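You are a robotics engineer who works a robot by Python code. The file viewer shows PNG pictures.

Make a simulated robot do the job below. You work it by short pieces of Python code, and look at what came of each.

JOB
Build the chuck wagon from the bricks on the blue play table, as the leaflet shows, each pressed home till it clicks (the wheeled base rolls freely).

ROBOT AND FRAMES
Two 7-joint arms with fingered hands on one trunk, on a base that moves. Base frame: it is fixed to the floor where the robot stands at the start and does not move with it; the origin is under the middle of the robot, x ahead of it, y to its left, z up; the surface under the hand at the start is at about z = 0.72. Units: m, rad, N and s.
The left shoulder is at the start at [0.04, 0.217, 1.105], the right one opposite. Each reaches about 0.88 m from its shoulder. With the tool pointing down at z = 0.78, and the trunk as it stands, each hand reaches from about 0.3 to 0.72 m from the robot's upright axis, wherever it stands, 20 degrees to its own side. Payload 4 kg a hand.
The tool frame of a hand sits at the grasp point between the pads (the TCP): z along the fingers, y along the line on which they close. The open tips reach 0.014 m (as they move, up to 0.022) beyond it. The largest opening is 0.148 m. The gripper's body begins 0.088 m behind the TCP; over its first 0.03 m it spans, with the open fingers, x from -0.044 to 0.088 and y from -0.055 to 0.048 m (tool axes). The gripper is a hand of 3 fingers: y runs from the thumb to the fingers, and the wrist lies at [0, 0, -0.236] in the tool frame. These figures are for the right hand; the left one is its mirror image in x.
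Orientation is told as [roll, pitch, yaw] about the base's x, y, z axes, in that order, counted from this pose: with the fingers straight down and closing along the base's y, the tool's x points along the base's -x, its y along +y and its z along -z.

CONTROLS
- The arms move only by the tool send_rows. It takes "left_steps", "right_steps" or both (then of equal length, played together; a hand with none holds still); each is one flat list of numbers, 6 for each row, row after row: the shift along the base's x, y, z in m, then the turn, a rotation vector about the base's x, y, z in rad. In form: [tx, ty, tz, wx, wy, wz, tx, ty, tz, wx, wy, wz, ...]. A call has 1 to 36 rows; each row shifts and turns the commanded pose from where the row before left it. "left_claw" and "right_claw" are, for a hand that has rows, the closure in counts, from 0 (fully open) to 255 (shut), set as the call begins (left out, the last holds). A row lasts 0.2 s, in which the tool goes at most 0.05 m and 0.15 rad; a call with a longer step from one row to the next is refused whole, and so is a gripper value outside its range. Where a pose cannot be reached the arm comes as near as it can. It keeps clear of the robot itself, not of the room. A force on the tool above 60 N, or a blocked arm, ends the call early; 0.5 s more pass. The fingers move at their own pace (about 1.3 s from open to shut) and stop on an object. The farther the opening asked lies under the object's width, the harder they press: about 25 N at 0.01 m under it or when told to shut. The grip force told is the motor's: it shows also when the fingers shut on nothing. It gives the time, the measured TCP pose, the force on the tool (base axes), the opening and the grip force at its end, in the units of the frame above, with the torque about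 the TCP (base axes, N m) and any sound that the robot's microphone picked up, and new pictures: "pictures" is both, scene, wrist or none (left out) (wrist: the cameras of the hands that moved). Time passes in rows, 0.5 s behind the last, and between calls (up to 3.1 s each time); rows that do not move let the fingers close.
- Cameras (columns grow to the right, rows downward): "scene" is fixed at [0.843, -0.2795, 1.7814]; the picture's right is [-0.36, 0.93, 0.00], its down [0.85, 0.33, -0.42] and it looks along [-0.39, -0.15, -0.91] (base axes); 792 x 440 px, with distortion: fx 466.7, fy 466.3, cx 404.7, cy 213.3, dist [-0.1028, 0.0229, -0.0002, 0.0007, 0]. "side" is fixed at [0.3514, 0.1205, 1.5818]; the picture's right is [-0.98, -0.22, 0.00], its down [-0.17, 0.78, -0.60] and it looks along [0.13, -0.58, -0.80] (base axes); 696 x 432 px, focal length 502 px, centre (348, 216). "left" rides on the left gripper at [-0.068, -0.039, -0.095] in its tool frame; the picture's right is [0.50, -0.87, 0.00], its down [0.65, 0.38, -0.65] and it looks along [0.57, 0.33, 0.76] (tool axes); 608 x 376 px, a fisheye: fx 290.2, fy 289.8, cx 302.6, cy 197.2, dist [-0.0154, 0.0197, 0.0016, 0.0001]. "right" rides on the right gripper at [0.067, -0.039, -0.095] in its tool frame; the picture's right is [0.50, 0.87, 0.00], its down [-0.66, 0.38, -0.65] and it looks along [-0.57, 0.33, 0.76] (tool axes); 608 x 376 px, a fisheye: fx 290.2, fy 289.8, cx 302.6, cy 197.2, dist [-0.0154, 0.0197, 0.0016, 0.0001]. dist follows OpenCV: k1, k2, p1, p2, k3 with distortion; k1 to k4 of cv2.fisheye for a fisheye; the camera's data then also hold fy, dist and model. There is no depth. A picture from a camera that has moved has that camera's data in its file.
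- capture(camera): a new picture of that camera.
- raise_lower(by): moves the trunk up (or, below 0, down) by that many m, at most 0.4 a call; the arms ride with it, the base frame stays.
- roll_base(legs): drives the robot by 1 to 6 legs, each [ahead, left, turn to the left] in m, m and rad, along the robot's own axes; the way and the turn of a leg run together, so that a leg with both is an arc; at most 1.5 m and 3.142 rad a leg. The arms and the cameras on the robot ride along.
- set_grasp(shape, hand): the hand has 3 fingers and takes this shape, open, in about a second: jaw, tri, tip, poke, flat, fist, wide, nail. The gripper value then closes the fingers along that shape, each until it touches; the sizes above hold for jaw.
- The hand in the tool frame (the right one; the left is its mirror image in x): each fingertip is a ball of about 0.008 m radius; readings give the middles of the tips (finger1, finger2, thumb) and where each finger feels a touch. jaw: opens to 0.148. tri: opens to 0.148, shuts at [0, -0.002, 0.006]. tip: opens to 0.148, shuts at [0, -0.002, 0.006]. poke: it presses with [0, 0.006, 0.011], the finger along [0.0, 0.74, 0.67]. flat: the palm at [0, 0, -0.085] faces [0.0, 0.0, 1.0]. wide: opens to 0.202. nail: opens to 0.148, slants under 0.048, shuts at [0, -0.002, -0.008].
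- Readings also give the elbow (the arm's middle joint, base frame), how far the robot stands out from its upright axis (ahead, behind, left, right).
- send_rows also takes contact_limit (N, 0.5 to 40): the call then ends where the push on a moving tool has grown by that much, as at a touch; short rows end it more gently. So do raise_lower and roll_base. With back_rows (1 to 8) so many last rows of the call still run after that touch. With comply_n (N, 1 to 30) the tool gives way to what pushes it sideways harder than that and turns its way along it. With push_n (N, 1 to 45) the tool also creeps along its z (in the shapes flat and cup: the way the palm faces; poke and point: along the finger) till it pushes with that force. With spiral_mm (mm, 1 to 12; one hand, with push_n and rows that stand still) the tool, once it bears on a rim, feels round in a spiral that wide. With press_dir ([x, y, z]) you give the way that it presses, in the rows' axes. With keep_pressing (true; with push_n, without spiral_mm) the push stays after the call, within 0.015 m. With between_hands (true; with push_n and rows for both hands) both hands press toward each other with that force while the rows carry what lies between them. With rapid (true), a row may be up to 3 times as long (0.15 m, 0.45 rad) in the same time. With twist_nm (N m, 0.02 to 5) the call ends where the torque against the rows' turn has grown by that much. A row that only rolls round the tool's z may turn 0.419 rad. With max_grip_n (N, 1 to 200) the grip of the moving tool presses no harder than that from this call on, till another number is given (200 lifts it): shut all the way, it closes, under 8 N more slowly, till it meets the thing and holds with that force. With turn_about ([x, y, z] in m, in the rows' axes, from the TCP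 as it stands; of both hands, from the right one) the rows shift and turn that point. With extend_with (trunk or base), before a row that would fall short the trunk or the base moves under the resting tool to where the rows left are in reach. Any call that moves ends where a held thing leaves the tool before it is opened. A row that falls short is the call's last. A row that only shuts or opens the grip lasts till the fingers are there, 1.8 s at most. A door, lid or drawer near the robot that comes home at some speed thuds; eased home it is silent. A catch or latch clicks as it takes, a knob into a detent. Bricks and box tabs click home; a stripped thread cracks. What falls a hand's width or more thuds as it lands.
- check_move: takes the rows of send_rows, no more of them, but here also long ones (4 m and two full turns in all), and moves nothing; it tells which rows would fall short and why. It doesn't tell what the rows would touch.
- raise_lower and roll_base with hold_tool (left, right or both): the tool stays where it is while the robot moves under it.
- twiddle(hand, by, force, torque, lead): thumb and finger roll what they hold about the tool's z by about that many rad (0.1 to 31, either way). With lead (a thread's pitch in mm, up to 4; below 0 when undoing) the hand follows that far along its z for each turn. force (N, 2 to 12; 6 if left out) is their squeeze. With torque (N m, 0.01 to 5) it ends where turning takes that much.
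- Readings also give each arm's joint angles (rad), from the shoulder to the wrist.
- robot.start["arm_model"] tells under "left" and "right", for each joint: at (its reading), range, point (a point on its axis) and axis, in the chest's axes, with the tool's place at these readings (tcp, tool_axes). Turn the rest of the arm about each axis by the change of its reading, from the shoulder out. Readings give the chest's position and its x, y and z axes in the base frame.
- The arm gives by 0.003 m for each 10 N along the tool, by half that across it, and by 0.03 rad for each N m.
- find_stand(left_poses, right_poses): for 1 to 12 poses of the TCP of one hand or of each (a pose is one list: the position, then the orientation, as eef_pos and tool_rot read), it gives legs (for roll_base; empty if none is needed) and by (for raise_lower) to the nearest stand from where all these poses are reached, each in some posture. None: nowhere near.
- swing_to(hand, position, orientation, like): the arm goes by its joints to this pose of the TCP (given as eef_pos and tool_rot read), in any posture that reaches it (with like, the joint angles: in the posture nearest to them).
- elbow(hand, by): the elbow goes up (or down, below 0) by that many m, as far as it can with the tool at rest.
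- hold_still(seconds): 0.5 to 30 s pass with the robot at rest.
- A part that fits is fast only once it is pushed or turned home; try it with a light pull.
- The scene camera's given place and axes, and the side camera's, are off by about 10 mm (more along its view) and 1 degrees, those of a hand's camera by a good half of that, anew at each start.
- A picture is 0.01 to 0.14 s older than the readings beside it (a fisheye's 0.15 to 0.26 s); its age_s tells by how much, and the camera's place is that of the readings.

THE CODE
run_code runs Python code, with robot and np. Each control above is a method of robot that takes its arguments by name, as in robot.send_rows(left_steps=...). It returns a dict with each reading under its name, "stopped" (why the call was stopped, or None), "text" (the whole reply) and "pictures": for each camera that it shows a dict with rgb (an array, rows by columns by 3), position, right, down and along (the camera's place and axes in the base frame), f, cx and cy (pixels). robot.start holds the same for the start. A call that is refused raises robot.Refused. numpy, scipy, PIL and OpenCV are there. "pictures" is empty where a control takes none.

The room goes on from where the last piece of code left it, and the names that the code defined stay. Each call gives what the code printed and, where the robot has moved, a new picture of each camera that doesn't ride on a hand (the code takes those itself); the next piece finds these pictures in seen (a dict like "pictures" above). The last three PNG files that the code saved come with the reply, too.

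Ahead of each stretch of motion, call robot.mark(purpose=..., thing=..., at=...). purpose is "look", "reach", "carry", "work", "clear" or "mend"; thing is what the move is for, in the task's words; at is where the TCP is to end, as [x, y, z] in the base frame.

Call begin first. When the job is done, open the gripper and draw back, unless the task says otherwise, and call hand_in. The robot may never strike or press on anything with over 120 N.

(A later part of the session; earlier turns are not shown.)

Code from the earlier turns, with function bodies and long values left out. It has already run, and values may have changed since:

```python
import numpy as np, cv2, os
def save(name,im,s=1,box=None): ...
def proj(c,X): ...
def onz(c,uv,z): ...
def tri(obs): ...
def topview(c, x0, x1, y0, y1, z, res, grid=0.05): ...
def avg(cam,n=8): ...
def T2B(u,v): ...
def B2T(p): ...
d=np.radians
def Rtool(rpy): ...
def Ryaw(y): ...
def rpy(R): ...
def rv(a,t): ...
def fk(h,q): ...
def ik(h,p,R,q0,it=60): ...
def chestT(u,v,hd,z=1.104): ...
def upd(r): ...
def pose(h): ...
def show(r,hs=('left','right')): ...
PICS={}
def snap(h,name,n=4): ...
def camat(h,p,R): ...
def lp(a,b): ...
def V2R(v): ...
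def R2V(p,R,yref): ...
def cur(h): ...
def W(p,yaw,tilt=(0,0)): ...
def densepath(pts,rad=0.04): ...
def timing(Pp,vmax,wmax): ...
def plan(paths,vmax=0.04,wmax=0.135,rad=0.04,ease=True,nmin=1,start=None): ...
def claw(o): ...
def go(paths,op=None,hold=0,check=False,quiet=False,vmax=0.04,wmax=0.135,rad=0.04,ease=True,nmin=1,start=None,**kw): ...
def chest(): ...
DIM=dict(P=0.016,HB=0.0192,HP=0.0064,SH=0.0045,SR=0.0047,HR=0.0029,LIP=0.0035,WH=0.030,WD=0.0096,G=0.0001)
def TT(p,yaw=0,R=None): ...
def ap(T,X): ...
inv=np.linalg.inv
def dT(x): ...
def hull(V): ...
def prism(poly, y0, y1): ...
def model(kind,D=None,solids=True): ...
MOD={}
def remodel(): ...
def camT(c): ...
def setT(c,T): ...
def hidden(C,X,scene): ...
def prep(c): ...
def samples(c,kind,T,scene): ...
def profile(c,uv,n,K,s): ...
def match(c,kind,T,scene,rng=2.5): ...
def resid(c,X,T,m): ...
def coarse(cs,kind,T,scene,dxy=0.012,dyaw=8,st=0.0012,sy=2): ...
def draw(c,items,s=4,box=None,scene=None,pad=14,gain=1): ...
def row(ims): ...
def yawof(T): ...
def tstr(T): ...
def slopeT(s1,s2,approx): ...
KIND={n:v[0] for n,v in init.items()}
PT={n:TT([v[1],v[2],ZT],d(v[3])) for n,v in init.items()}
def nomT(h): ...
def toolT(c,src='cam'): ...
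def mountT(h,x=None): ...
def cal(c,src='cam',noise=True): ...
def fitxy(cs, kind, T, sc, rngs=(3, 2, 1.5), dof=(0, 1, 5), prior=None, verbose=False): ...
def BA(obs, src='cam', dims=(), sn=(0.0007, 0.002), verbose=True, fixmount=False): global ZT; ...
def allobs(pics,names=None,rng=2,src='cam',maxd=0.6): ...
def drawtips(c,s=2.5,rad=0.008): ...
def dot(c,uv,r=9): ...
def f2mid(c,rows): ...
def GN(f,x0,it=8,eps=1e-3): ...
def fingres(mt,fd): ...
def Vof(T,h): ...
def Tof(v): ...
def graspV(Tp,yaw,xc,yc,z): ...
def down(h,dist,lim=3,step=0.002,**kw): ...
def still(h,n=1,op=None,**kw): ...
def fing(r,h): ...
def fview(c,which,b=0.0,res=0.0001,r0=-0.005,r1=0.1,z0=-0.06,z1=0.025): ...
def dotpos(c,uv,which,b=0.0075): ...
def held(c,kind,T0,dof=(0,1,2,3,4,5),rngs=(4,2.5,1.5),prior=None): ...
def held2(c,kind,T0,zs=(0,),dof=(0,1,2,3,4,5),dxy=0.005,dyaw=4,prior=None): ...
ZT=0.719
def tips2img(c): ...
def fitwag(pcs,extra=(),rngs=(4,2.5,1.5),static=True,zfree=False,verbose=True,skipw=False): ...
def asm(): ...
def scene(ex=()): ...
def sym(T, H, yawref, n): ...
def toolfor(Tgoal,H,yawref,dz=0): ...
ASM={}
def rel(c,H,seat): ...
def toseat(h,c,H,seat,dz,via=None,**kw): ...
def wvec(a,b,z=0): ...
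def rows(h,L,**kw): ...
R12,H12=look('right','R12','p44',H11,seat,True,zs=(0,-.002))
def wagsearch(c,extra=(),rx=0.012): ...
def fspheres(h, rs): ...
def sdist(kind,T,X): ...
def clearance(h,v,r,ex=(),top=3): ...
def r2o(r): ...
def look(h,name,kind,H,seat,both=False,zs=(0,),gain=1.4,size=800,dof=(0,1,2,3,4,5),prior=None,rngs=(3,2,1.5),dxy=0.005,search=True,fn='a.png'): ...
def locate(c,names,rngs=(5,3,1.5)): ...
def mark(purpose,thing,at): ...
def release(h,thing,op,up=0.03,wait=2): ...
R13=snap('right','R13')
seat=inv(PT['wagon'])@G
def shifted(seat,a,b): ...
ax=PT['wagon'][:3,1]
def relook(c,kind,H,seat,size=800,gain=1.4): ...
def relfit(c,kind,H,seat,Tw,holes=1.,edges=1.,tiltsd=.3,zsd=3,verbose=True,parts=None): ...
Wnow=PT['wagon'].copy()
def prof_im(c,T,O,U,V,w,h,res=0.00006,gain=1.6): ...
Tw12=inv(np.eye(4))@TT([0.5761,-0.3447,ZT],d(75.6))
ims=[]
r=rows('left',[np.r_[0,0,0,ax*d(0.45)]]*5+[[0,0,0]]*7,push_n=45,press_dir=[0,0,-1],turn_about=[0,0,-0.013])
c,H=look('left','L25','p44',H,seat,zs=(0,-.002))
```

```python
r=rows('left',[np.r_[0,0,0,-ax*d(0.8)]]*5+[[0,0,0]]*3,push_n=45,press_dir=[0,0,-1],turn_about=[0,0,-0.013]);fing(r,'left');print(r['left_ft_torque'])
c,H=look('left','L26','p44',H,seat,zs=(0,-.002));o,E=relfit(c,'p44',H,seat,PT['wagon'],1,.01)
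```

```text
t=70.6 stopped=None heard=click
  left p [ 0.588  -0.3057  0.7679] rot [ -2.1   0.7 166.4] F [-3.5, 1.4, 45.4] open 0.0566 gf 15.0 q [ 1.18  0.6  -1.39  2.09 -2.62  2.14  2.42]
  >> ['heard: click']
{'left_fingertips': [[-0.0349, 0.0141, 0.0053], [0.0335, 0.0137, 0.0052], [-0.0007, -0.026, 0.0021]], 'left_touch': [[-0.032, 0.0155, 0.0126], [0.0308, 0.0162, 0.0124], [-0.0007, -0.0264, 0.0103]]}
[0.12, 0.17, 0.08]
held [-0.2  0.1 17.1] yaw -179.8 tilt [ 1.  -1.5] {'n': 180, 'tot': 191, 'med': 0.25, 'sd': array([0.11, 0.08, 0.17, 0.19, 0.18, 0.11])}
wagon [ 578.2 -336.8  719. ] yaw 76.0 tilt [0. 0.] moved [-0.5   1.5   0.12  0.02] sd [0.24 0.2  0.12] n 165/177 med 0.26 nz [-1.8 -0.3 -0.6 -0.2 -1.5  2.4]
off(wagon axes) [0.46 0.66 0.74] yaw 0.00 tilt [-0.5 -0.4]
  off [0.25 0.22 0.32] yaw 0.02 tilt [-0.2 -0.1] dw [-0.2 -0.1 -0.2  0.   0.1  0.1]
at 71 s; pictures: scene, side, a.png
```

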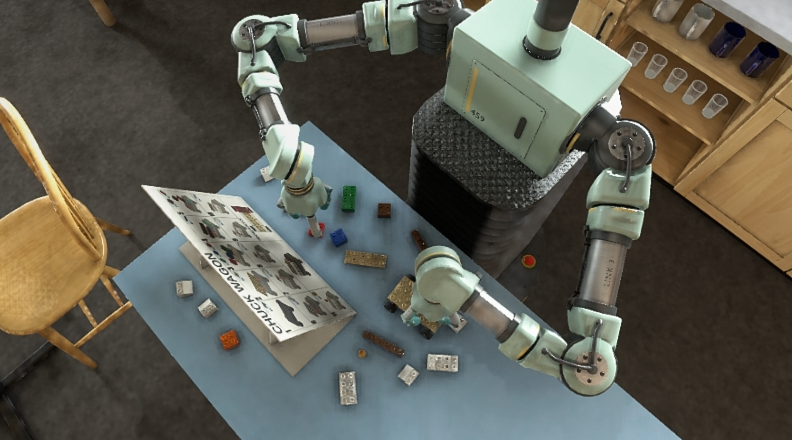

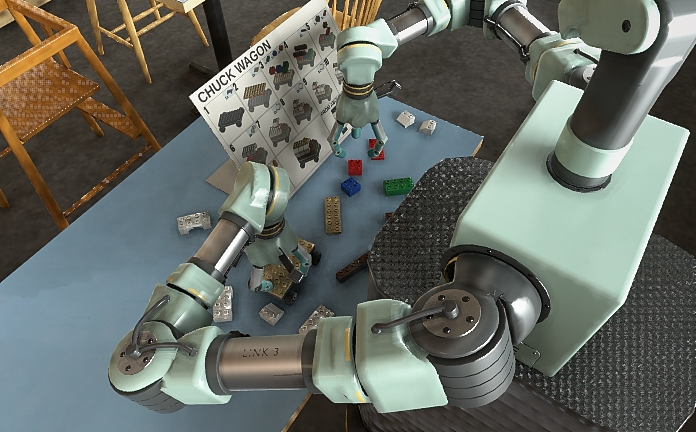

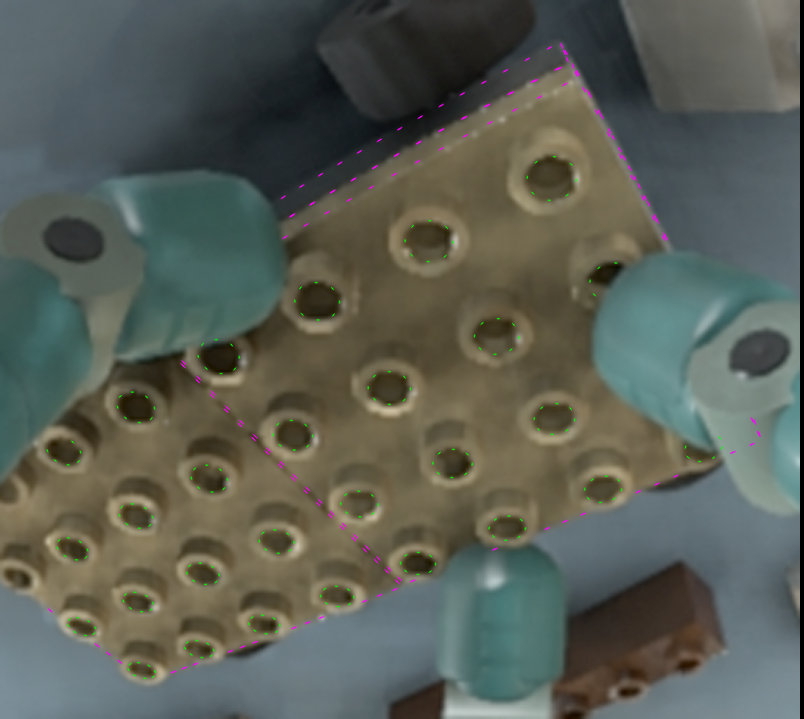

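```python
ASM['plateL']=seat.copy()
def unload(h,n=3): return rows(h,[[0,0,0]]*n,push_n=1,press_dir=[0,0,-1])
# trim visual sizes on the two seated pictures
def trim(c,Tw,names,keys=('G','B0','SH','HR')):
    cc=cal(c);grp=[('wagon',np.eye(4))]+[(KIND[n],ASM[n]) for n in names];x=np.r_[np.zeros(6),[DIM[k]*1e3 for k in keys]]
    sc=[(k,Tw@a) for k,a in grp];ms=[(k,a,match(cc,k,Tw@a,sc,1.5)) for k,a in grp];ms=[m for m in ms if m[2] is not None]
    def f(x):
        D=dict(DIM);D.update({k:v*1e-3 for k,v in zip(keys,x[6:])});T=Tw@dT(x[:6]*np.array([1e-3]*3+[np.pi/180]*3))
        r=np.concatenate([resid(cc,model(k,D,False)['X'],T@a,m) for k,a,m in ms]);return np.r_[np.sign(r)*np.sqrt(.16*np.log1p(r*r/.16))*2,x[3:5]/.3,x[6:]/30]
    s=GN(f,x);print(np.round(s.x,2),np.round(np.sqrt(np.diag(inv(s.jac.T@s.jac))),2))
trim(PICS['L26'],PT['wagon'],['plateR','plateL']);trim(R12,Tw12@TT([-.0003,.0002,0]),['plateR'])
mark('clear','left tan 4x4 plate',pose('left')[0]+[0,0,0.03])
r=unload('left',4)
r=release('left','left tan 4x4 plate',0.082)
L27=snap('left','L27');wagsearch(L27);fitwag([L27]);trim(L27,PT['wagon'],['plateR','plateL'])
gR=graspV(PT['red'],yawof(PT['red']),0,0.002,ZT+0.021)
mark('reach','red 2x2 brick',gR)
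r=go({'right':[gR],'left':[cur('left')+[0.02,0.04,0.04,0,0,0],W([0.66,-0.15,0.87],110)]},op={'left':0.12},start={'right':Vof(cal(R13)['tool'],'right')})
R14=snap('right','R14');cc=locate(R14,['red']);save('a.png',draw(cc,scene(),2,(0,0,608,376)))
```

```text
[0.07 0.17 0.11 0.15 0.01 0.   0.21 0.26 4.27 2.78] [0.11 0.13 0.16 0.11 0.09 0.06 0.06 0.25 0.1  0.03]
[-0.2   0.18  0.25  0.07 -0.07 -0.06  0.28  0.28  4.19  2.89] [0.13 0.14 0.18 0.11 0.08 0.06 0.06 0.3  0.09 0.03]
t=71.8 stopped=None
  left p [ 0.5881 -0.3025  0.77  ] rot [ -2.4   0.1 166.3] F [-0.7, -1.1, 3.9] open 0.054 gf 15.2 q [ 1.19  0.6  -1.39  2.11 -2.62  2.16  2.42]
t=74.2 stopped=None
  left p [ 0.5884 -0.3023  0.7995] rot [ -2.4   0.2 166.2] F [0.4, 0.7, 0.5] open 0.0825 gf 0.0 q [ 1.25  0.6  -1.36  2.14 -2.57  2.21  2.42]
wagon [ 577.9 -338.4  719. ] yaw 76.1 tilt [0. 0.] moved [1.34 2.42 0.   0.08] sd [0.21 0.2  0.09] n 457/488 med 0.28 nz [-1.6 -0.7  1.3  0.2 -1.2  0.6]
[-0.05  0.02  0.06  0.1   0.01 -0.06  0.12  0.55  4.26  2.77] [0.11 0.14 0.2  0.13 0.09 0.06 0.06 0.33 0.11 0.03]
t=76.7 stopped=None
  right p [ 0.503  -0.6328  0.7395] rot [ 0.2 -0.2 13.3] F [-0.5, -0.6, -0.2] open 0.0559 gf 0.1 q [ 1.33  0.77 -1.65  1.94 -2.34  1.68  1.65]
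  left p [ 0.6615 -0.1482  0.8693] rot [ -0.1   0.2 110. ] F [-0.3, 1.0, 0.8] open 0.1189 gf 0.1 q [ 1.5   1.09 -1.46  2.12 -2.23  1.99  1.1 ]
   miss mm [ 1.   0.7 -0.5] deg [ 0.21  0.26 -0.11]
   miss mm [ 1.5  1.8 -0.7] deg [-0.05 -0.12 -0.17]
nz [ 0.8  0.1  0.2  0.  -0.1 -0.3]
red moved [-0.1 -0. ] -0.0 105 106 0.21 | in tool [ 0.8  1.3 20.6] yaw -179.7 tilt [-0.2  0.4]
at 77 s; pictures: scene, side, a.png
```

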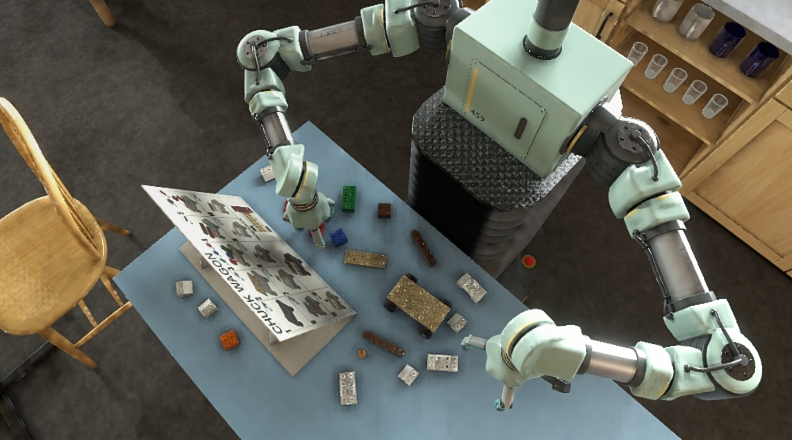

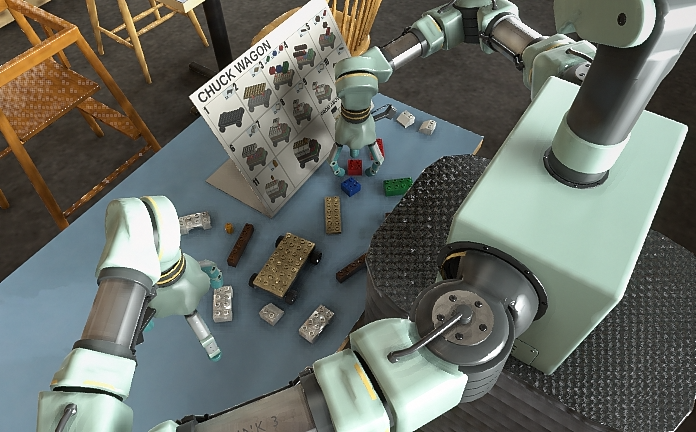

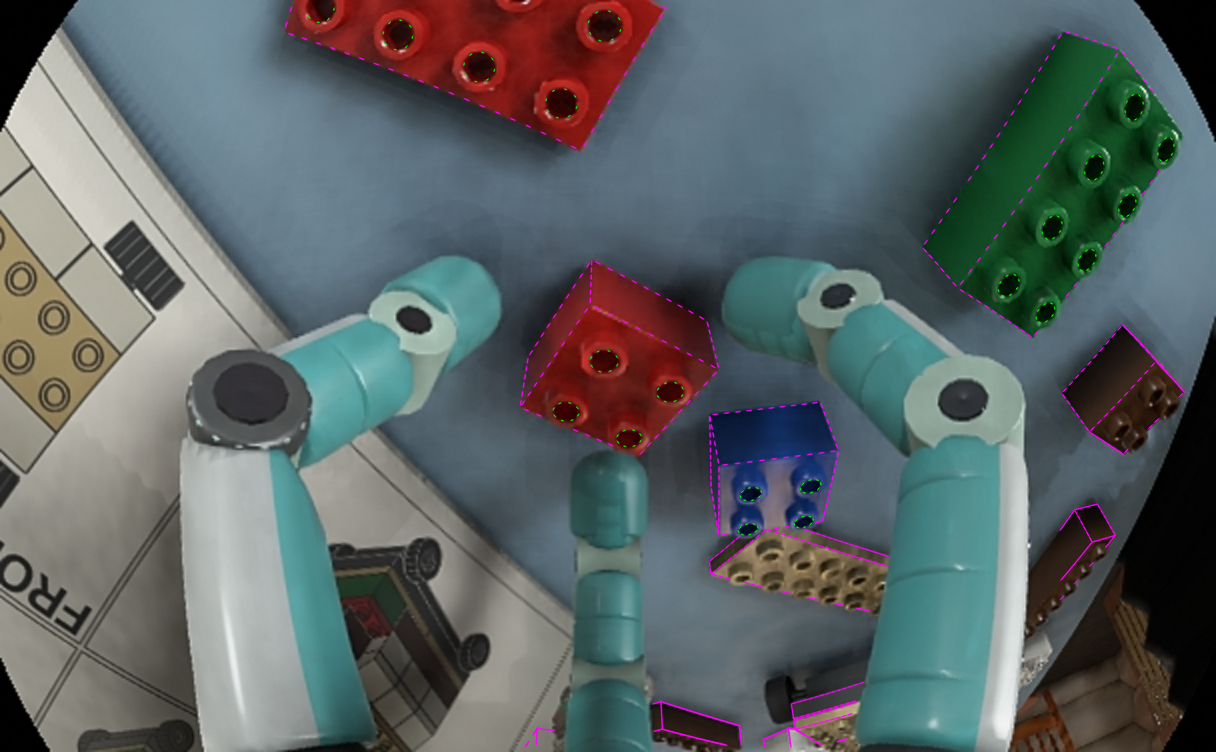

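```python
DIM['B0']=0.0005;DIM['G']=0.0002;remodel()
def grip(h,name,force=20,pre=None,n=3):
    L=([pre] if pre is not None else [])+[[0,0,0]]*n
    r=rows(h,L,**{h+'_claw':255},max_grip_n=force);fing(r,h)
    c=snap(h,name+'_g');H,inf,cc=held2(c,KIND[name],inv(cal(c)['tool'])@PT[name],(0,.002));print('in hand',tstr(H),inf)
    save('a.png',draw(cc,[(KIND[name],H)],3,(130,80,480,320)));return c,H
c,H=grip('right','red')
```

```text
t=78.6 stopped=None
  right p [ 0.5029 -0.6328  0.7396] rot [ 0.2 -0.2 13.3] F [0.3, 0.4, -0.8] open 0.0314 gf 19.6 q [ 1.33  0.77 -1.65  1.94 -2.34  1.68  1.65]
{'right_fingertips': [[0.0191, 0.0097, 0.0055], [-0.021, 0.0113, 0.0048], [-0.0005, -0.0168, 0.0038]], 'right_touch': [[0.0157, 0.0113, 0.0089], [-0.0163, 0.0108, 0.0042], [-0.0003, -0.0116, 0.0037]]}
in hand [-0.4  3.5 18.6] yaw -179.9 tilt [2.1 2.9] {'n': 72, 'tot': 74, 'med': 0.17, 'sd': array([0.22, 0.15, 0.3 , 0.34, 0.34, 0.28])}
at 79 s; pictures: scene, side, a.png
```

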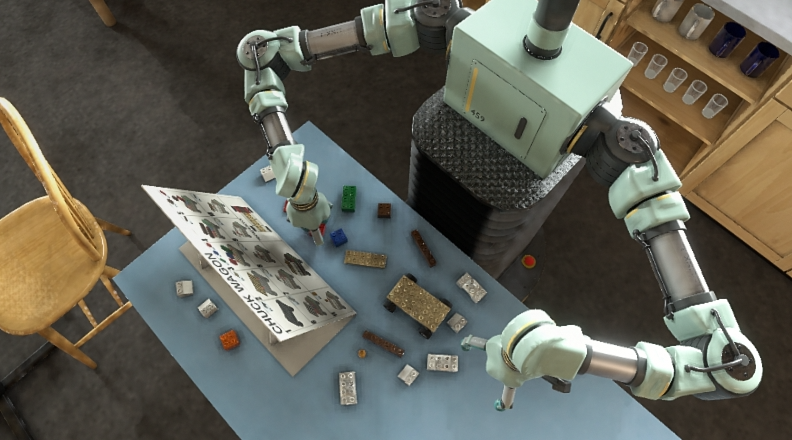

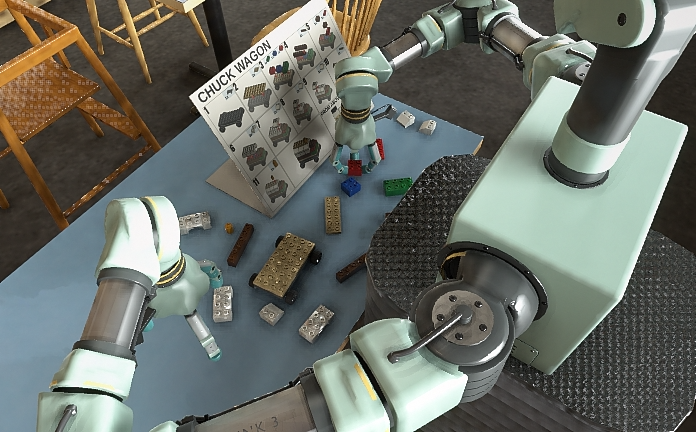

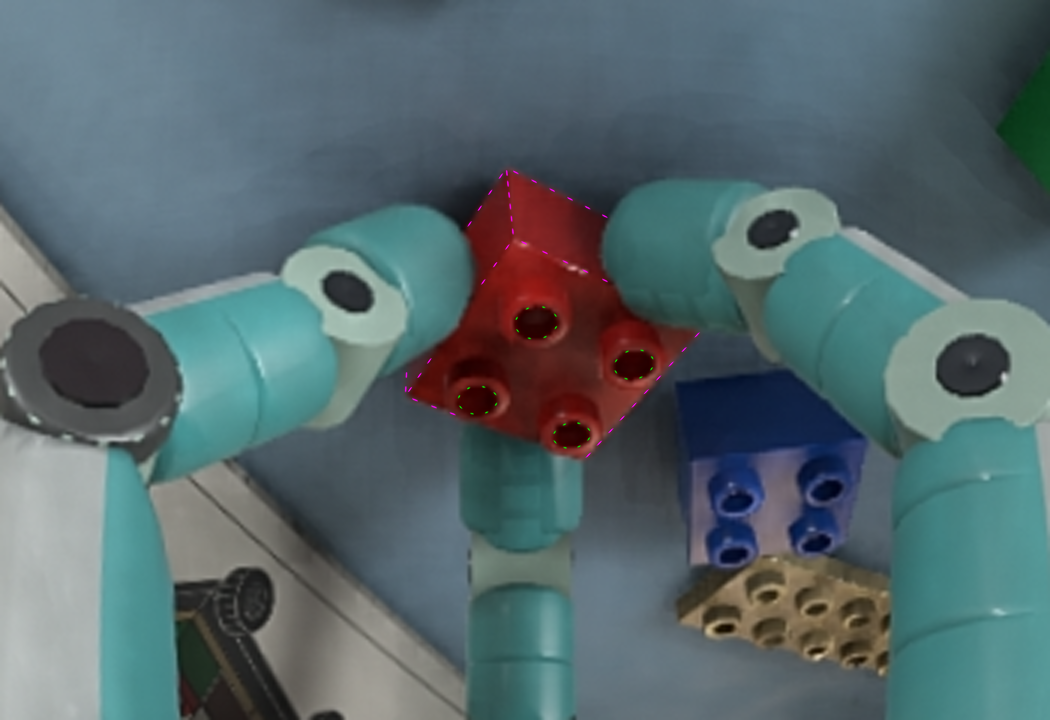

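```python
NSYM={'p44':4,'b22':4,'cone':36,'slope':1}
def carry(h,name,c,H,seat,yaw,thing,dz=0.009,lift=0.05,over=0.02,via=(),vmax=0.04,nsym=None,start=None,check=False):
    G=sym(PT['wagon']@seat,H,d(yaw),nsym or NSYM.get(KIND[name],2));seat=inv(PT['wagon'])@G
    v=toolfor(G,H,d(yaw),dz);c0=start if start is not None else Vof(cal(c)['tool'],h)
    up=c0.copy();up[2]=max(c0[2]+lift,min(v[2]+over,c0[2]+0.12))
    path=[up]+list(via)+[v+[0,0,over,0,0,0],v]
    if check: go({h:path},check=True,start={h:c0},vmax=vmax,rad=0.025);return seat
    PT.pop(name,None);mark('carry',thing,v)
    r=go({h:path},vmax=vmax,rad=0.025,start={h:c0});fing(r,h);return seat
NL=[30]
def lk(h,name,H,seat,**kw):
    NL[0]+=1;c,H=look(h,'P%d'%NL[0],KIND[name],H,seat,**kw);o,E=relfit(c,KIND[name],H,seat,PT['wagon'],1,.5);c['off']=o;c['E']=E;return c,H
Z1=DIM['WH']+0.0064
seat=carry('right','red',c,H,TT([0.048,0,Z1]),-14,'red 2x2 brick')
c,H=lk('right','red',H,seat,both=True)
```

```text
t=81.6 stopped=None
  right p [ 0.5877 -0.2936  0.7841] rot [  2.8   2.1 -14. ] F [-0.2, -0.5, -0.5] open 0.0312 gf 20.2 q [ 1.31 -0.1  -1.52  1.54 -2.43  1.94  2.43]
   miss mm [-0.9  2.6 -0.4] deg [-0.28 -0.1   0.06]
{'right_fingertips': [[0.0185, 0.0112, 0.0058], [-0.021, 0.0113, 0.0048], [0.0, -0.0154, 0.0042]], 'right_touch': [[0.0142, 0.0118, 0.0082], [-0.0158, 0.011, 0.0033], [-0.0004, -0.0116, 0.0042]]}
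held [-1.   4.3 18.6] yaw -177.8 tilt [1.5 3. ] {'n': 72, 'tot': 74, 'med': 0.33, 'sd': array([0.25, 0.23, 0.35, 0.4 , 0.55, 0.31])}
wagon [ 577.9 -338.3  719. ] yaw 76.1 tilt [0. 0.] moved [-1.36  0.48  0.08 -0.03] sd [0.21 0.24 0.09] n 565/598 med 0.29 nz [ 1.2 -1.  -1.2  2.   0.   0.7 -0.3  1.1  1.   0.5 -1.9 -0.8]
off(wagon axes) [1.54 1.95 9.4 ] yaw -2.50 tilt [ 0.3 -0.6]
  off [1.51 2.02 9.82] yaw -2.58 tilt [ 0.1 -0.4] dw [-0.  -0.1 -0.2 -0.1  0.  -0. ]
at 82 s; pictures: scene, side, a.png
```

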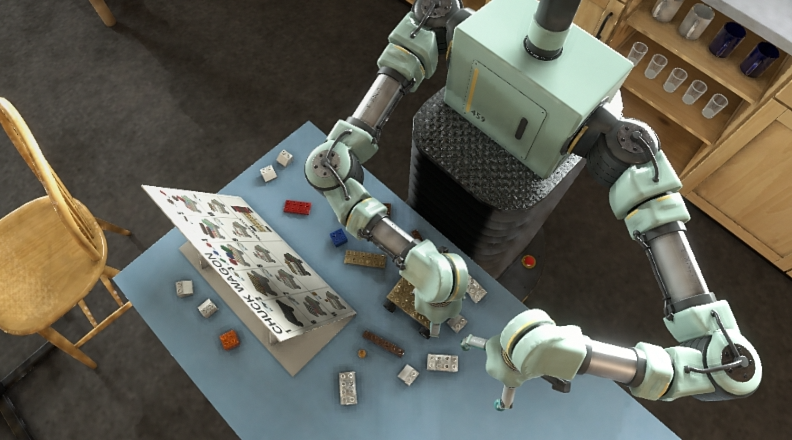

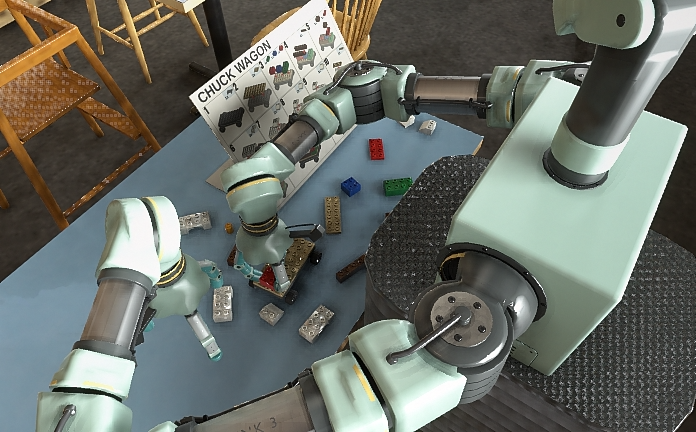

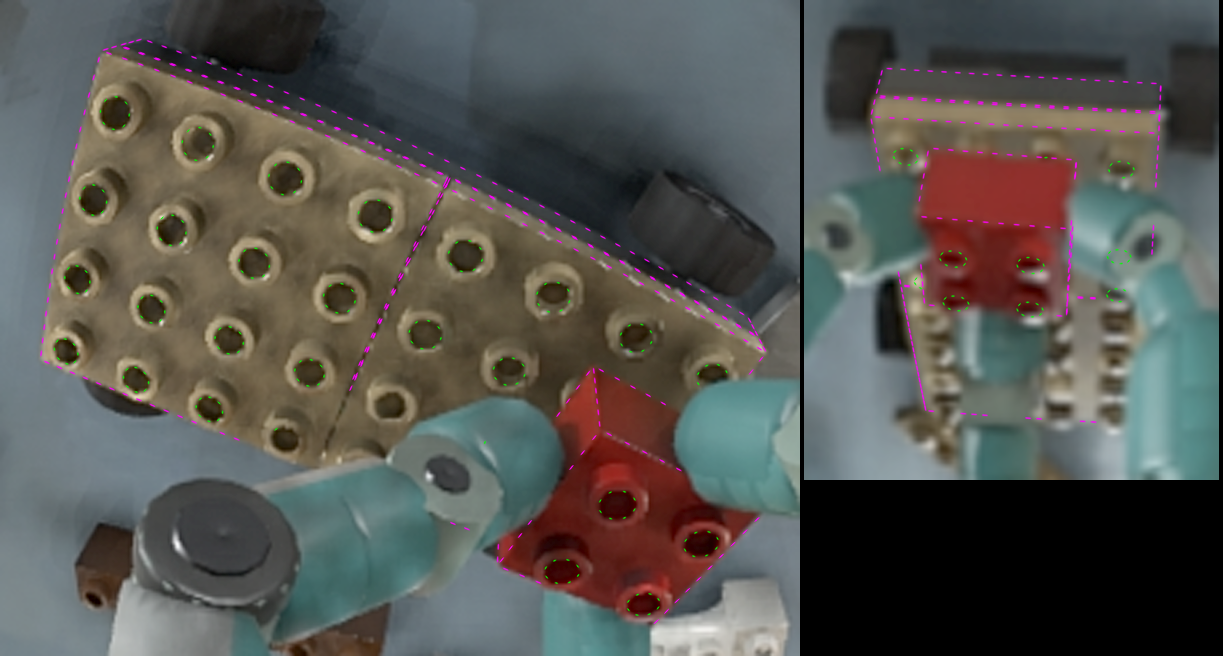

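```python
src7=r'''
def rel2(pcs,kind,Tp,seat,rngs=(3,2,1.5),prior=None,verbose=True,wcam=None,static=.3):
    """part (world pose Tp) against the wagon group, from one or more pictures; each picture's pose is trimmed on the group"""
    Tw=PT['wagon'];n=len(pcs);x=np.r_[np.zeros(6),np.concatenate([c.get('nz',np.zeros(6))*1e3 for c in pcs])];ch=TT([0,0,MOD[kind]['h']*.7])
    base=[toolT(c) for c in pcs];s6=np.array([1e-3]*3+[np.pi/180]*3);wcam=wcam or [1]*n;x0=x.copy()
    def un(x):return Tp@ch@dT(x[:6]*s6)@inv(ch),[setT(prep(c),b@dT(x[6+6*i:12+6*i]*1e-3)@mountT(c['hand'])) for i,(c,b) in enumerate(zip(pcs,base))]
    for rg in rngs:
        B,cs=un(x);sc=asm()+[(kind,B)];ms=[]
        for i,c in enumerate(cs):
            for k,A in asm()+[(kind,None)]:
                m=match(c,k,B if A is None else A,sc,min(rg,2) if A is not None else rg)
                if m is not None and len(m['i']):
                    m['w']=m['w']*wcam[i]*(np.where(m['K']==1,1,.7))*(.6 if k=='wagon' else 1);ms.append((i,k,A,m))
        def f(x):
            B,cs=un(x);r=np.concatenate([resid(cs[i],MOD[k]['X'],B if A is None else A,m) for i,k,A,m in ms])
            return np.r_[np.sign(r)*np.sqrt(.16*np.log1p(r*r/.16))*2,x[:6]/(np.array(prior) if prior is not None else 10),(x[6:]-x0[6:])/np.tile([1,1,1,3,3,3],n)]
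        s=GN(f,x);x=s.x
    B,cs=un(x);E=inv(Tw)@B;o=(E[:3,3]-seat[:3,3])*1e3;sd=np.sqrt(np.diag(inv(s.jac.T@s.jac)))
    for i,c in enumerate(pcs):c['nz']=x[6+6*i:12+6*i]*1e-3
    if verbose:print(' OFF',np.round(o,2),'yaw %.2f'%np.degrees(yawof(inv(seat)@E)),'tilt',np.round(np.degrees(E[:2,2]),1),'sd',np.round(sd[:6],2),'fit',[(len(m['i']),m['tot'],round(float(np.median(np.abs(resid(cs[i],MOD[k]['X'],B,m)))),2)) for i,k,A,m in ms if A is None])
    return o,E,B
def crop(c,items,T,kind,size,pad=28,gain=1.4):
    q=proj(c,ap(T,MOD[kind]['X']));H,Wd=c['rgb'].shape[:2];pad=pad*.13/np.linalg.norm(T[:3,3]-c['position'])+6
    box=[int(np.clip(q[:,0].min()-pad,0,Wd-20)),int(np.clip(q[:,1].min()-pad,0,H-20)),int(np.clip(q[:,0].max()+pad,20,Wd)),int(np.clip(q[:,1].max()+pad,20,H))]
    return draw(c,items,size,box,gain=gain)
def lk(h,name,H,seat,both=True,zs=(0,),size=620,prior=None,dxy=0.004,fn='a.png',rx=0.012):
    kind=KIND[name];NL[0]+=1;c=snap(h,'P%d'%NL[0]);pcs=[c]+([snap('left' if h=='right' else 'right','P%do'%NL[0])] if both else [])
    H,inf,cc=held2(c,kind,H,zs,dxy=dxy);m=wagsearch(c,[(kind,H)],rx);W0=PT['wagon']@inv(m)
    fitwag(pcs,[(0,kind,H)],(3,2,1.5),verbose=False);print(' wagon',tstr(PT['wagon']),'moved',np.round((inv(W0)@PT['wagon'])[:2,3]*1e3,1))
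    o,E,B=rel2(pcs,kind,cal(c)['tool']@H,seat,prior=prior);H=inv(cal(c)['tool'])@B;print(' in hand',tstr(H));c['off']=o;c['E']=E;c['pcs']=pcs
    save(fn,row([crop(cal(p),asm()+[(kind,B)],B,kind,size) for p in pcs]));return c,H
'''
open('vis7.py','w').write(src7);exec(src7)
pcs=[c,PICS['P31o']]
for p_ in(pcs,pcs[:1],pcs[1:]): o,E,B=rel2(p_,'b22',cal(c)['tool']@H,seat)
o,E,B=rel2(pcs,'b22',cal(c)['tool']@H,seat);H=inv(cal(c)['tool'])@B
save('a.png',row([crop(cal(p),asm()+[('b22',B)],B,'b22',750) for p in pcs]))
```

```text
OFF [1.59 2.08 9.59] yaw -2.28 tilt [ 0.2 -0.9] sd [0.12 0.11 0.15 0.39 0.4  0.29] fit [(72, 74, 0.25), (83, 88, 0.22)]
 OFF [1.53 2.   9.67] yaw -2.51 tilt [ 0.2 -0.7] sd [0.28 0.23 0.4  0.44 0.52 0.35] fit [(72, 74, 0.24)]
 OFF [-0.75  2.88  7.44] yaw -2.06 tilt [-0.5 -1.4] sd [0.24 1.69 1.3  0.92 0.75 0.66] fit [(89, 92, 0.22)]
 OFF [1.58 2.11 9.62] yaw -2.27 tilt [ 0.2 -1. ] sd [0.12 0.11 0.15 0.39 0.4  0.29] fit [(72, 74, 0.24), (82, 87, 0.23)]
at 82 s; pictures: a.png
```

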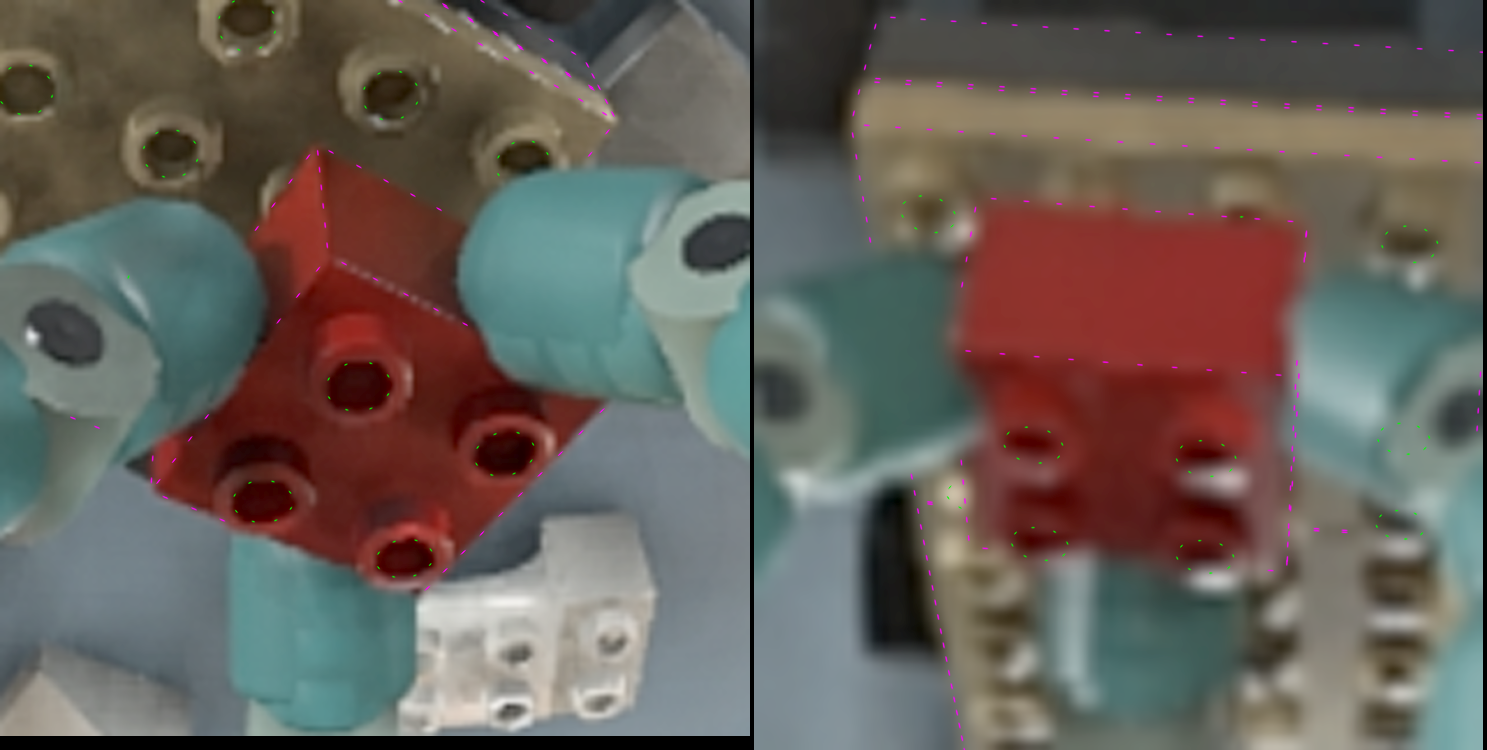

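```python
r=toseat('right',c,H,seat,0.0058,vmax=0.004)
c,H=lk('right','red',H,seat)
```

```text
t=82.6 stopped=None
  right p [ 0.5897 -0.2981  0.7794] rot [  2.8   1.4 -11.7] F [-0.8, -0.6, -0.1] open 0.031 gf 19.9 q [ 1.31 -0.1  -1.53  1.54 -2.43  1.93  2.4 ]
   miss mm [ 1.8 -1.4 -1.8] deg [ 0.16 -0.09  0.1 ]
 wagon [ 578.  -338.4  719. ] yaw 76.2 tilt [0. 0.] moved [-0.1 -0.1]
 OFF [-0.49 -0.28  4.64] yaw -0.20 tilt [-0.5  0.7] sd [0.13 0.11 0.15 0.37 0.37 0.28] fit [(72, 74, 0.21), (79, 88, 0.25)]
 in hand [-1.   4.5 18.6] yaw -177.8 tilt [2.1 2.3]
at 83 s; pictures: scene, side, a.png
```

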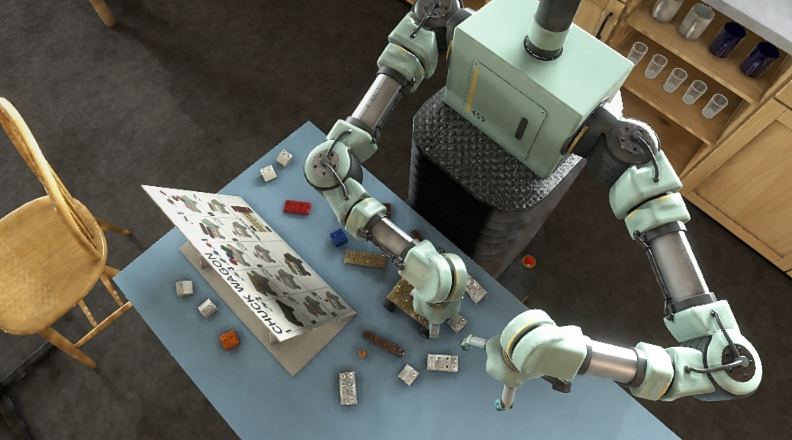

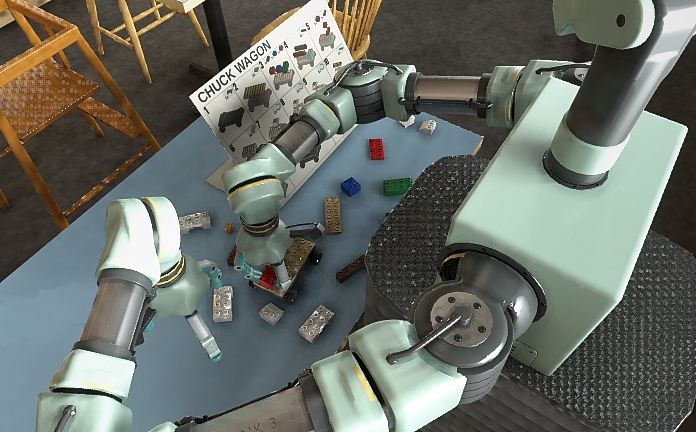

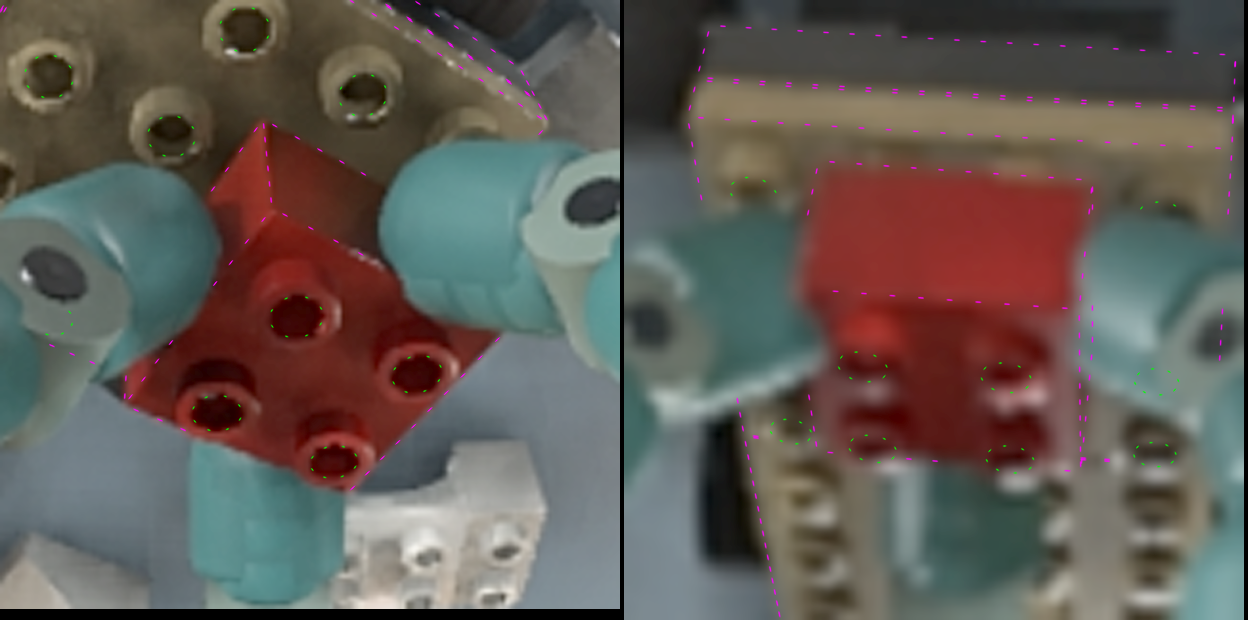

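```python
def press(h,thing,lim=25,first=None,n=12,step=0.002):
    mark('work',thing,pose(h)[0]-[0,0,0.005])
    r=rows(h,([first] if first is not None else [])+[[0,0,-step]]*n,contact_limit=lim);fing(r,h);return r
r=press('right','red 2x2 brick',25,wvec(.3,.15,-1))
c,H=lk('right','red',H,seat,zs=(0,-.002))
```

```text
t=85.5 stopped=stopped in row 12 (right hand): the force on the tool changed by as much as was asked; the commanded pose now lies on the row's line, as far along as the tool got heard=click
  right p [ 0.5926 -0.2947  0.7752] rot [  3.3   1.  -11.7] F [-0.9, 0.9, 1.8] open 0.0315 gf 20.4 q [ 1.3  -0.1  -1.53  1.54 -2.44  1.91  2.4 ]
  >> ['heard: click']
{'right_fingertips': [[0.02, 0.0095, 0.0039], [-0.0209, 0.0122, 0.0045], [-0.0008, -0.0146, 0.0035]], 'right_touch': [[0.0164, 0.0113, 0.0072], [-0.0157, 0.0122, 0.0042], [-0.0013, -0.0113, 0.0043]]}
 wagon [ 579.4 -336.7  719. ] yaw 76.8 tilt [0. 0.] moved [ 2.  -0.9]
 OFF [ 0.03 -0.02  0.37] yaw -0.23 tilt [0.5 0.1] sd [0.12 0.11 0.14 0.38 0.4  0.28] fit [(72, 72, 0.22), (88, 93, 0.2)]
 in hand [-0.4  4.9 17.7] yaw -178.3 tilt [1.3 3.9]
at 86 s; pictures: scene, side, a.png
```

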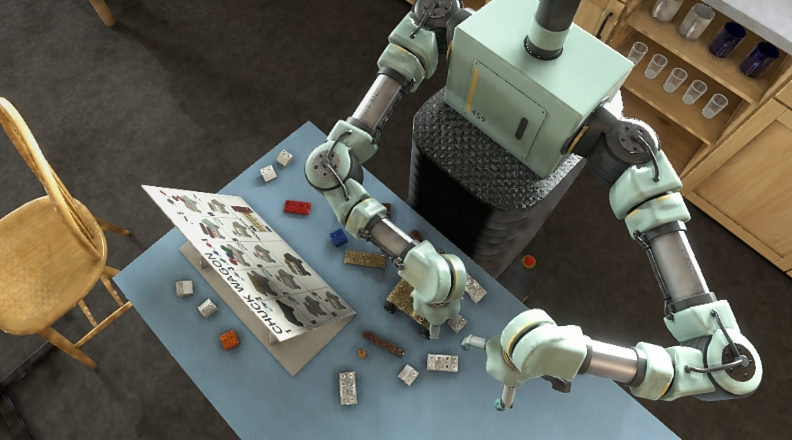

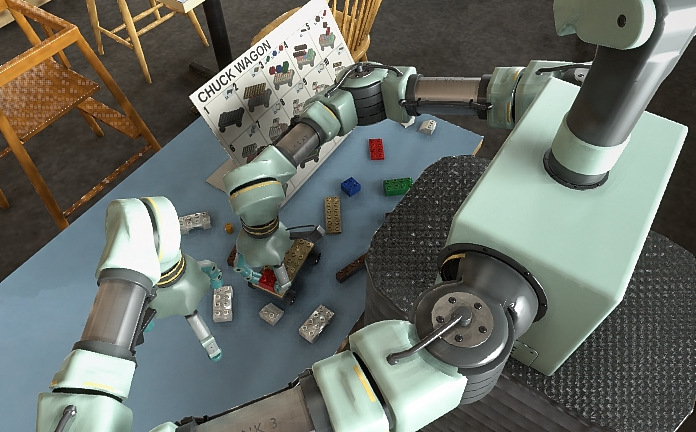

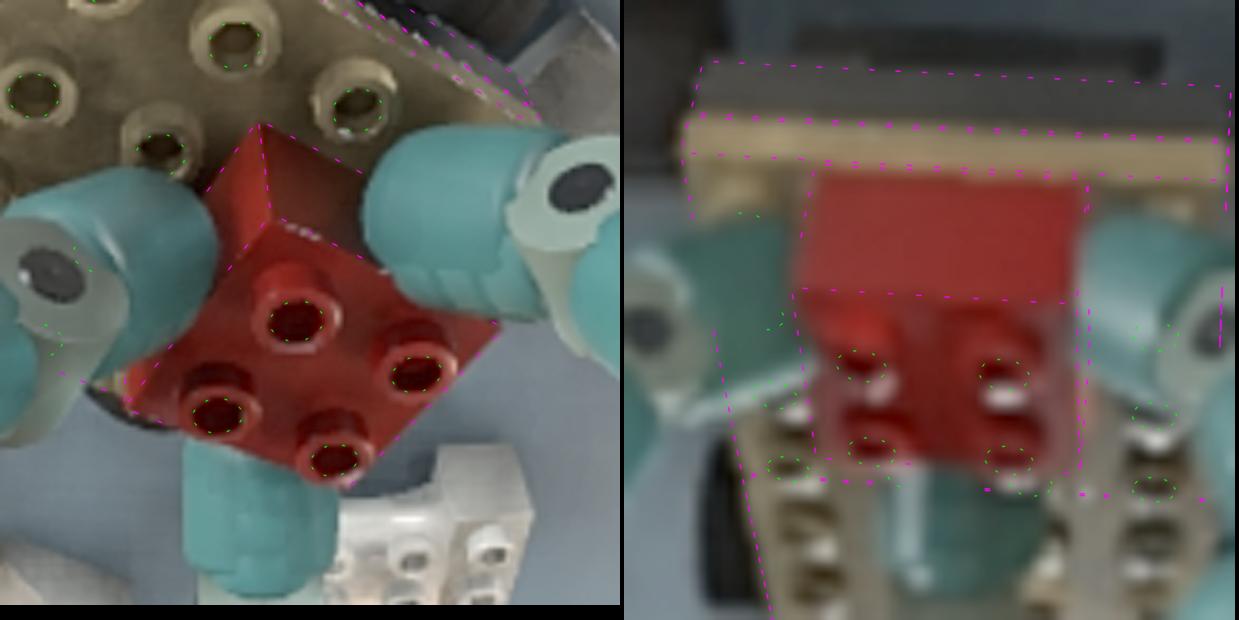

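```python
def reach(h,name,g,op,thing,via=(),over=0.045,other=None,oop=None,fn='a.png',up=None,vmax=0.04):
    print('clear',clearance(h,g,op/2+0.008,[name]),clearance(h,g,op/2+0.008,top=1))
    mark('reach',thing,g);c0=cur(h);pre=[]
    if up: pre=[c0+[0,0,up,0,0,0]]
    P_={h:pre+list(via)+[g+[0,0,over,0,0,0],g]};o={h:op}
    if other:P_.update(other);o.update(oop or {})
    r=go(P_,op=o,rad=0.03,vmax=vmax)
    c=snap(h,name+'_r');cc=locate(c,[name]);save(fn,draw(cc,scene(),2,(60,20,550,330)));return c
def fixto(h,c,name,yawrel,xc,yc,z):
    s=Vof(cal(c)['tool'],h);y=yawof(PT[name])+yawrel;y+=2*np.pi*np.round((s[3]-y)/2/np.pi)
    g=graspV(PT[name],y,xc,yc,z);return np.r_[g[:3]-s[:3],0,0,g[3]-s[3]]
ASM['red']=seat.copy()
r=release('right','red 2x2 brick',0.056,up=0.028)
g=graspV(PT['blue'],yawof(PT['blue'])-np.pi/2,0,0.003,ZT+0.022)
c=reach('right','blue',g,0.056,'blue 2x2 brick',over=0.06)
```

```text
t=88.0 stopped=None
  right p [ 0.5907 -0.2971  0.8022] rot [  2.6   1.1 -11.7] F [-0.1, -0.3, 0.0] open 0.056 gf 0.1 q [ 1.35 -0.1  -1.51  1.55 -2.4   1.96  2.4 ]
clear [(26.3, 'p26', 'f1'), (32.3, 'green', 'th'), (54.3, 'rplate', 'th')] [(9.5, 'blue', 'f1')]
t=90.6 stopped=None
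  right p [ 0.4957 -0.5754  0.7403] rot [  0.2  -0.1 -37.8] F [-0.8, -0.4, 0.8] open 0.0559 gf 0.1 q [ 1.18  0.67 -1.48  2.03 -2.52  1.9   2.59]
   miss mm [-1.5  0.2 -0.7] deg [ 0.06  0.11 -0.23]
nz [ 0.6 -0.7 -0.3  1.1  1.4 -1.1]
blue moved [-0. -0.] 0.1 102 107 0.19 | in tool [-1.5  4.9 21.7] yaw 90.0 tilt [0.  0.2]
at 91 s; pictures: scene, side, a.png
```

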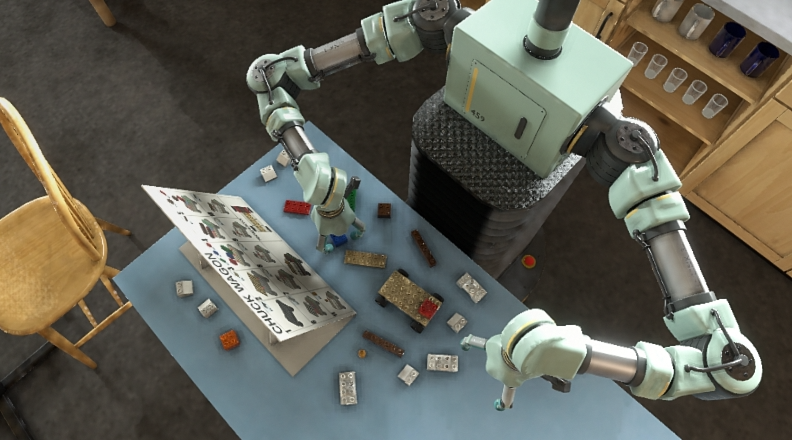

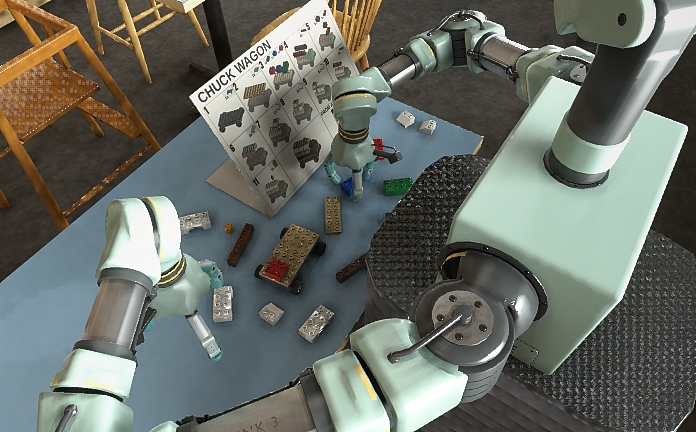

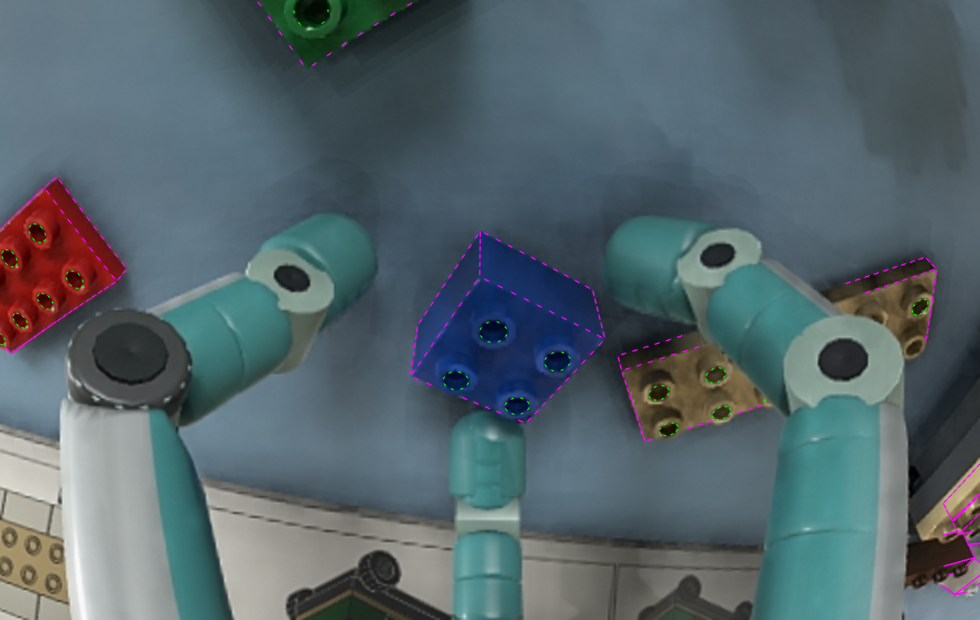

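```python
c,H=grip('right','blue',20,pre=fixto('right',c,'blue',-np.pi/2,0,0.003,ZT+0.022))
seat=carry('right','blue',c,H,TT([0.0,0,Z1]),-13,'blue 2x2 brick',over=0.025)
c,H=lk('right','blue',H,seat)
```

```text
t=92.0 stopped=None
  right p [ 0.4991 -0.5746  0.7412] rot [  0.2  -0.1 -37.8] F [-0.1, 0.0, 0.0] open 0.0288 gf 19.9 q [ 1.19  0.66 -1.48  2.02 -2.52  1.9   2.58]
{'right_fingertips': [[0.0199, 0.0099, 0.0043], [-0.0205, 0.0101, 0.0048], [-0.0001, -0.016, 0.0043]], 'right_touch': [[0.0161, 0.011, 0.0063], [-0.0162, 0.01, 0.0067], [-0.0005, -0.0099, 0.0037]]}
in hand [-0.5  2.1 21.6] yaw 90.1 tilt [0.1 0.1] {'n': 77, 'tot': 79, 'med': 0.17, 'sd': array([0.13, 0.21, 0.28, 0.43, 0.36, 0.29])}
t=94.7 stopped=None
  right p [ 0.5791 -0.3348  0.7971] rot [  0.8   0.1 -12.9] F [-2.2, 0.7, 16.9] open 0.0291 gf 20.1 q [ 1.36 -0.01 -1.53  1.66 -2.43  1.97  2.42]
   miss mm [0.6 3.9 9.4] deg [ 0.11  0.71 -0.18]
{'right_fingertips': [[0.0209, 0.0099, 0.0043], [-0.0195, 0.0081, 0.0027], [-0.0011, -0.0129, 0.0033]], 'right_touch': [[0.0167, 0.0101, 0.0073], [-0.0151, 0.0109, 0.0092], [0.0006, -0.0062, 0.0031]]}
 wagon [ 579.5 -335.6  719. ] yaw 76.9 tilt [0. 0.] moved [1.1 0.1]
 OFF [ 3.36  0.79 19.46] yaw -4.75 tilt [-1.6  0. ] sd [0.21 0.22 0.27 0.86 0.88 0.61] fit [(27, 73, 0.31), (37, 51, 0.36)]
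 in hand [-0.8  3.4 20.2] yaw 95.0 tilt [ 0.1 -0.9]
at 95 s; pictures: scene, side, a.png
```

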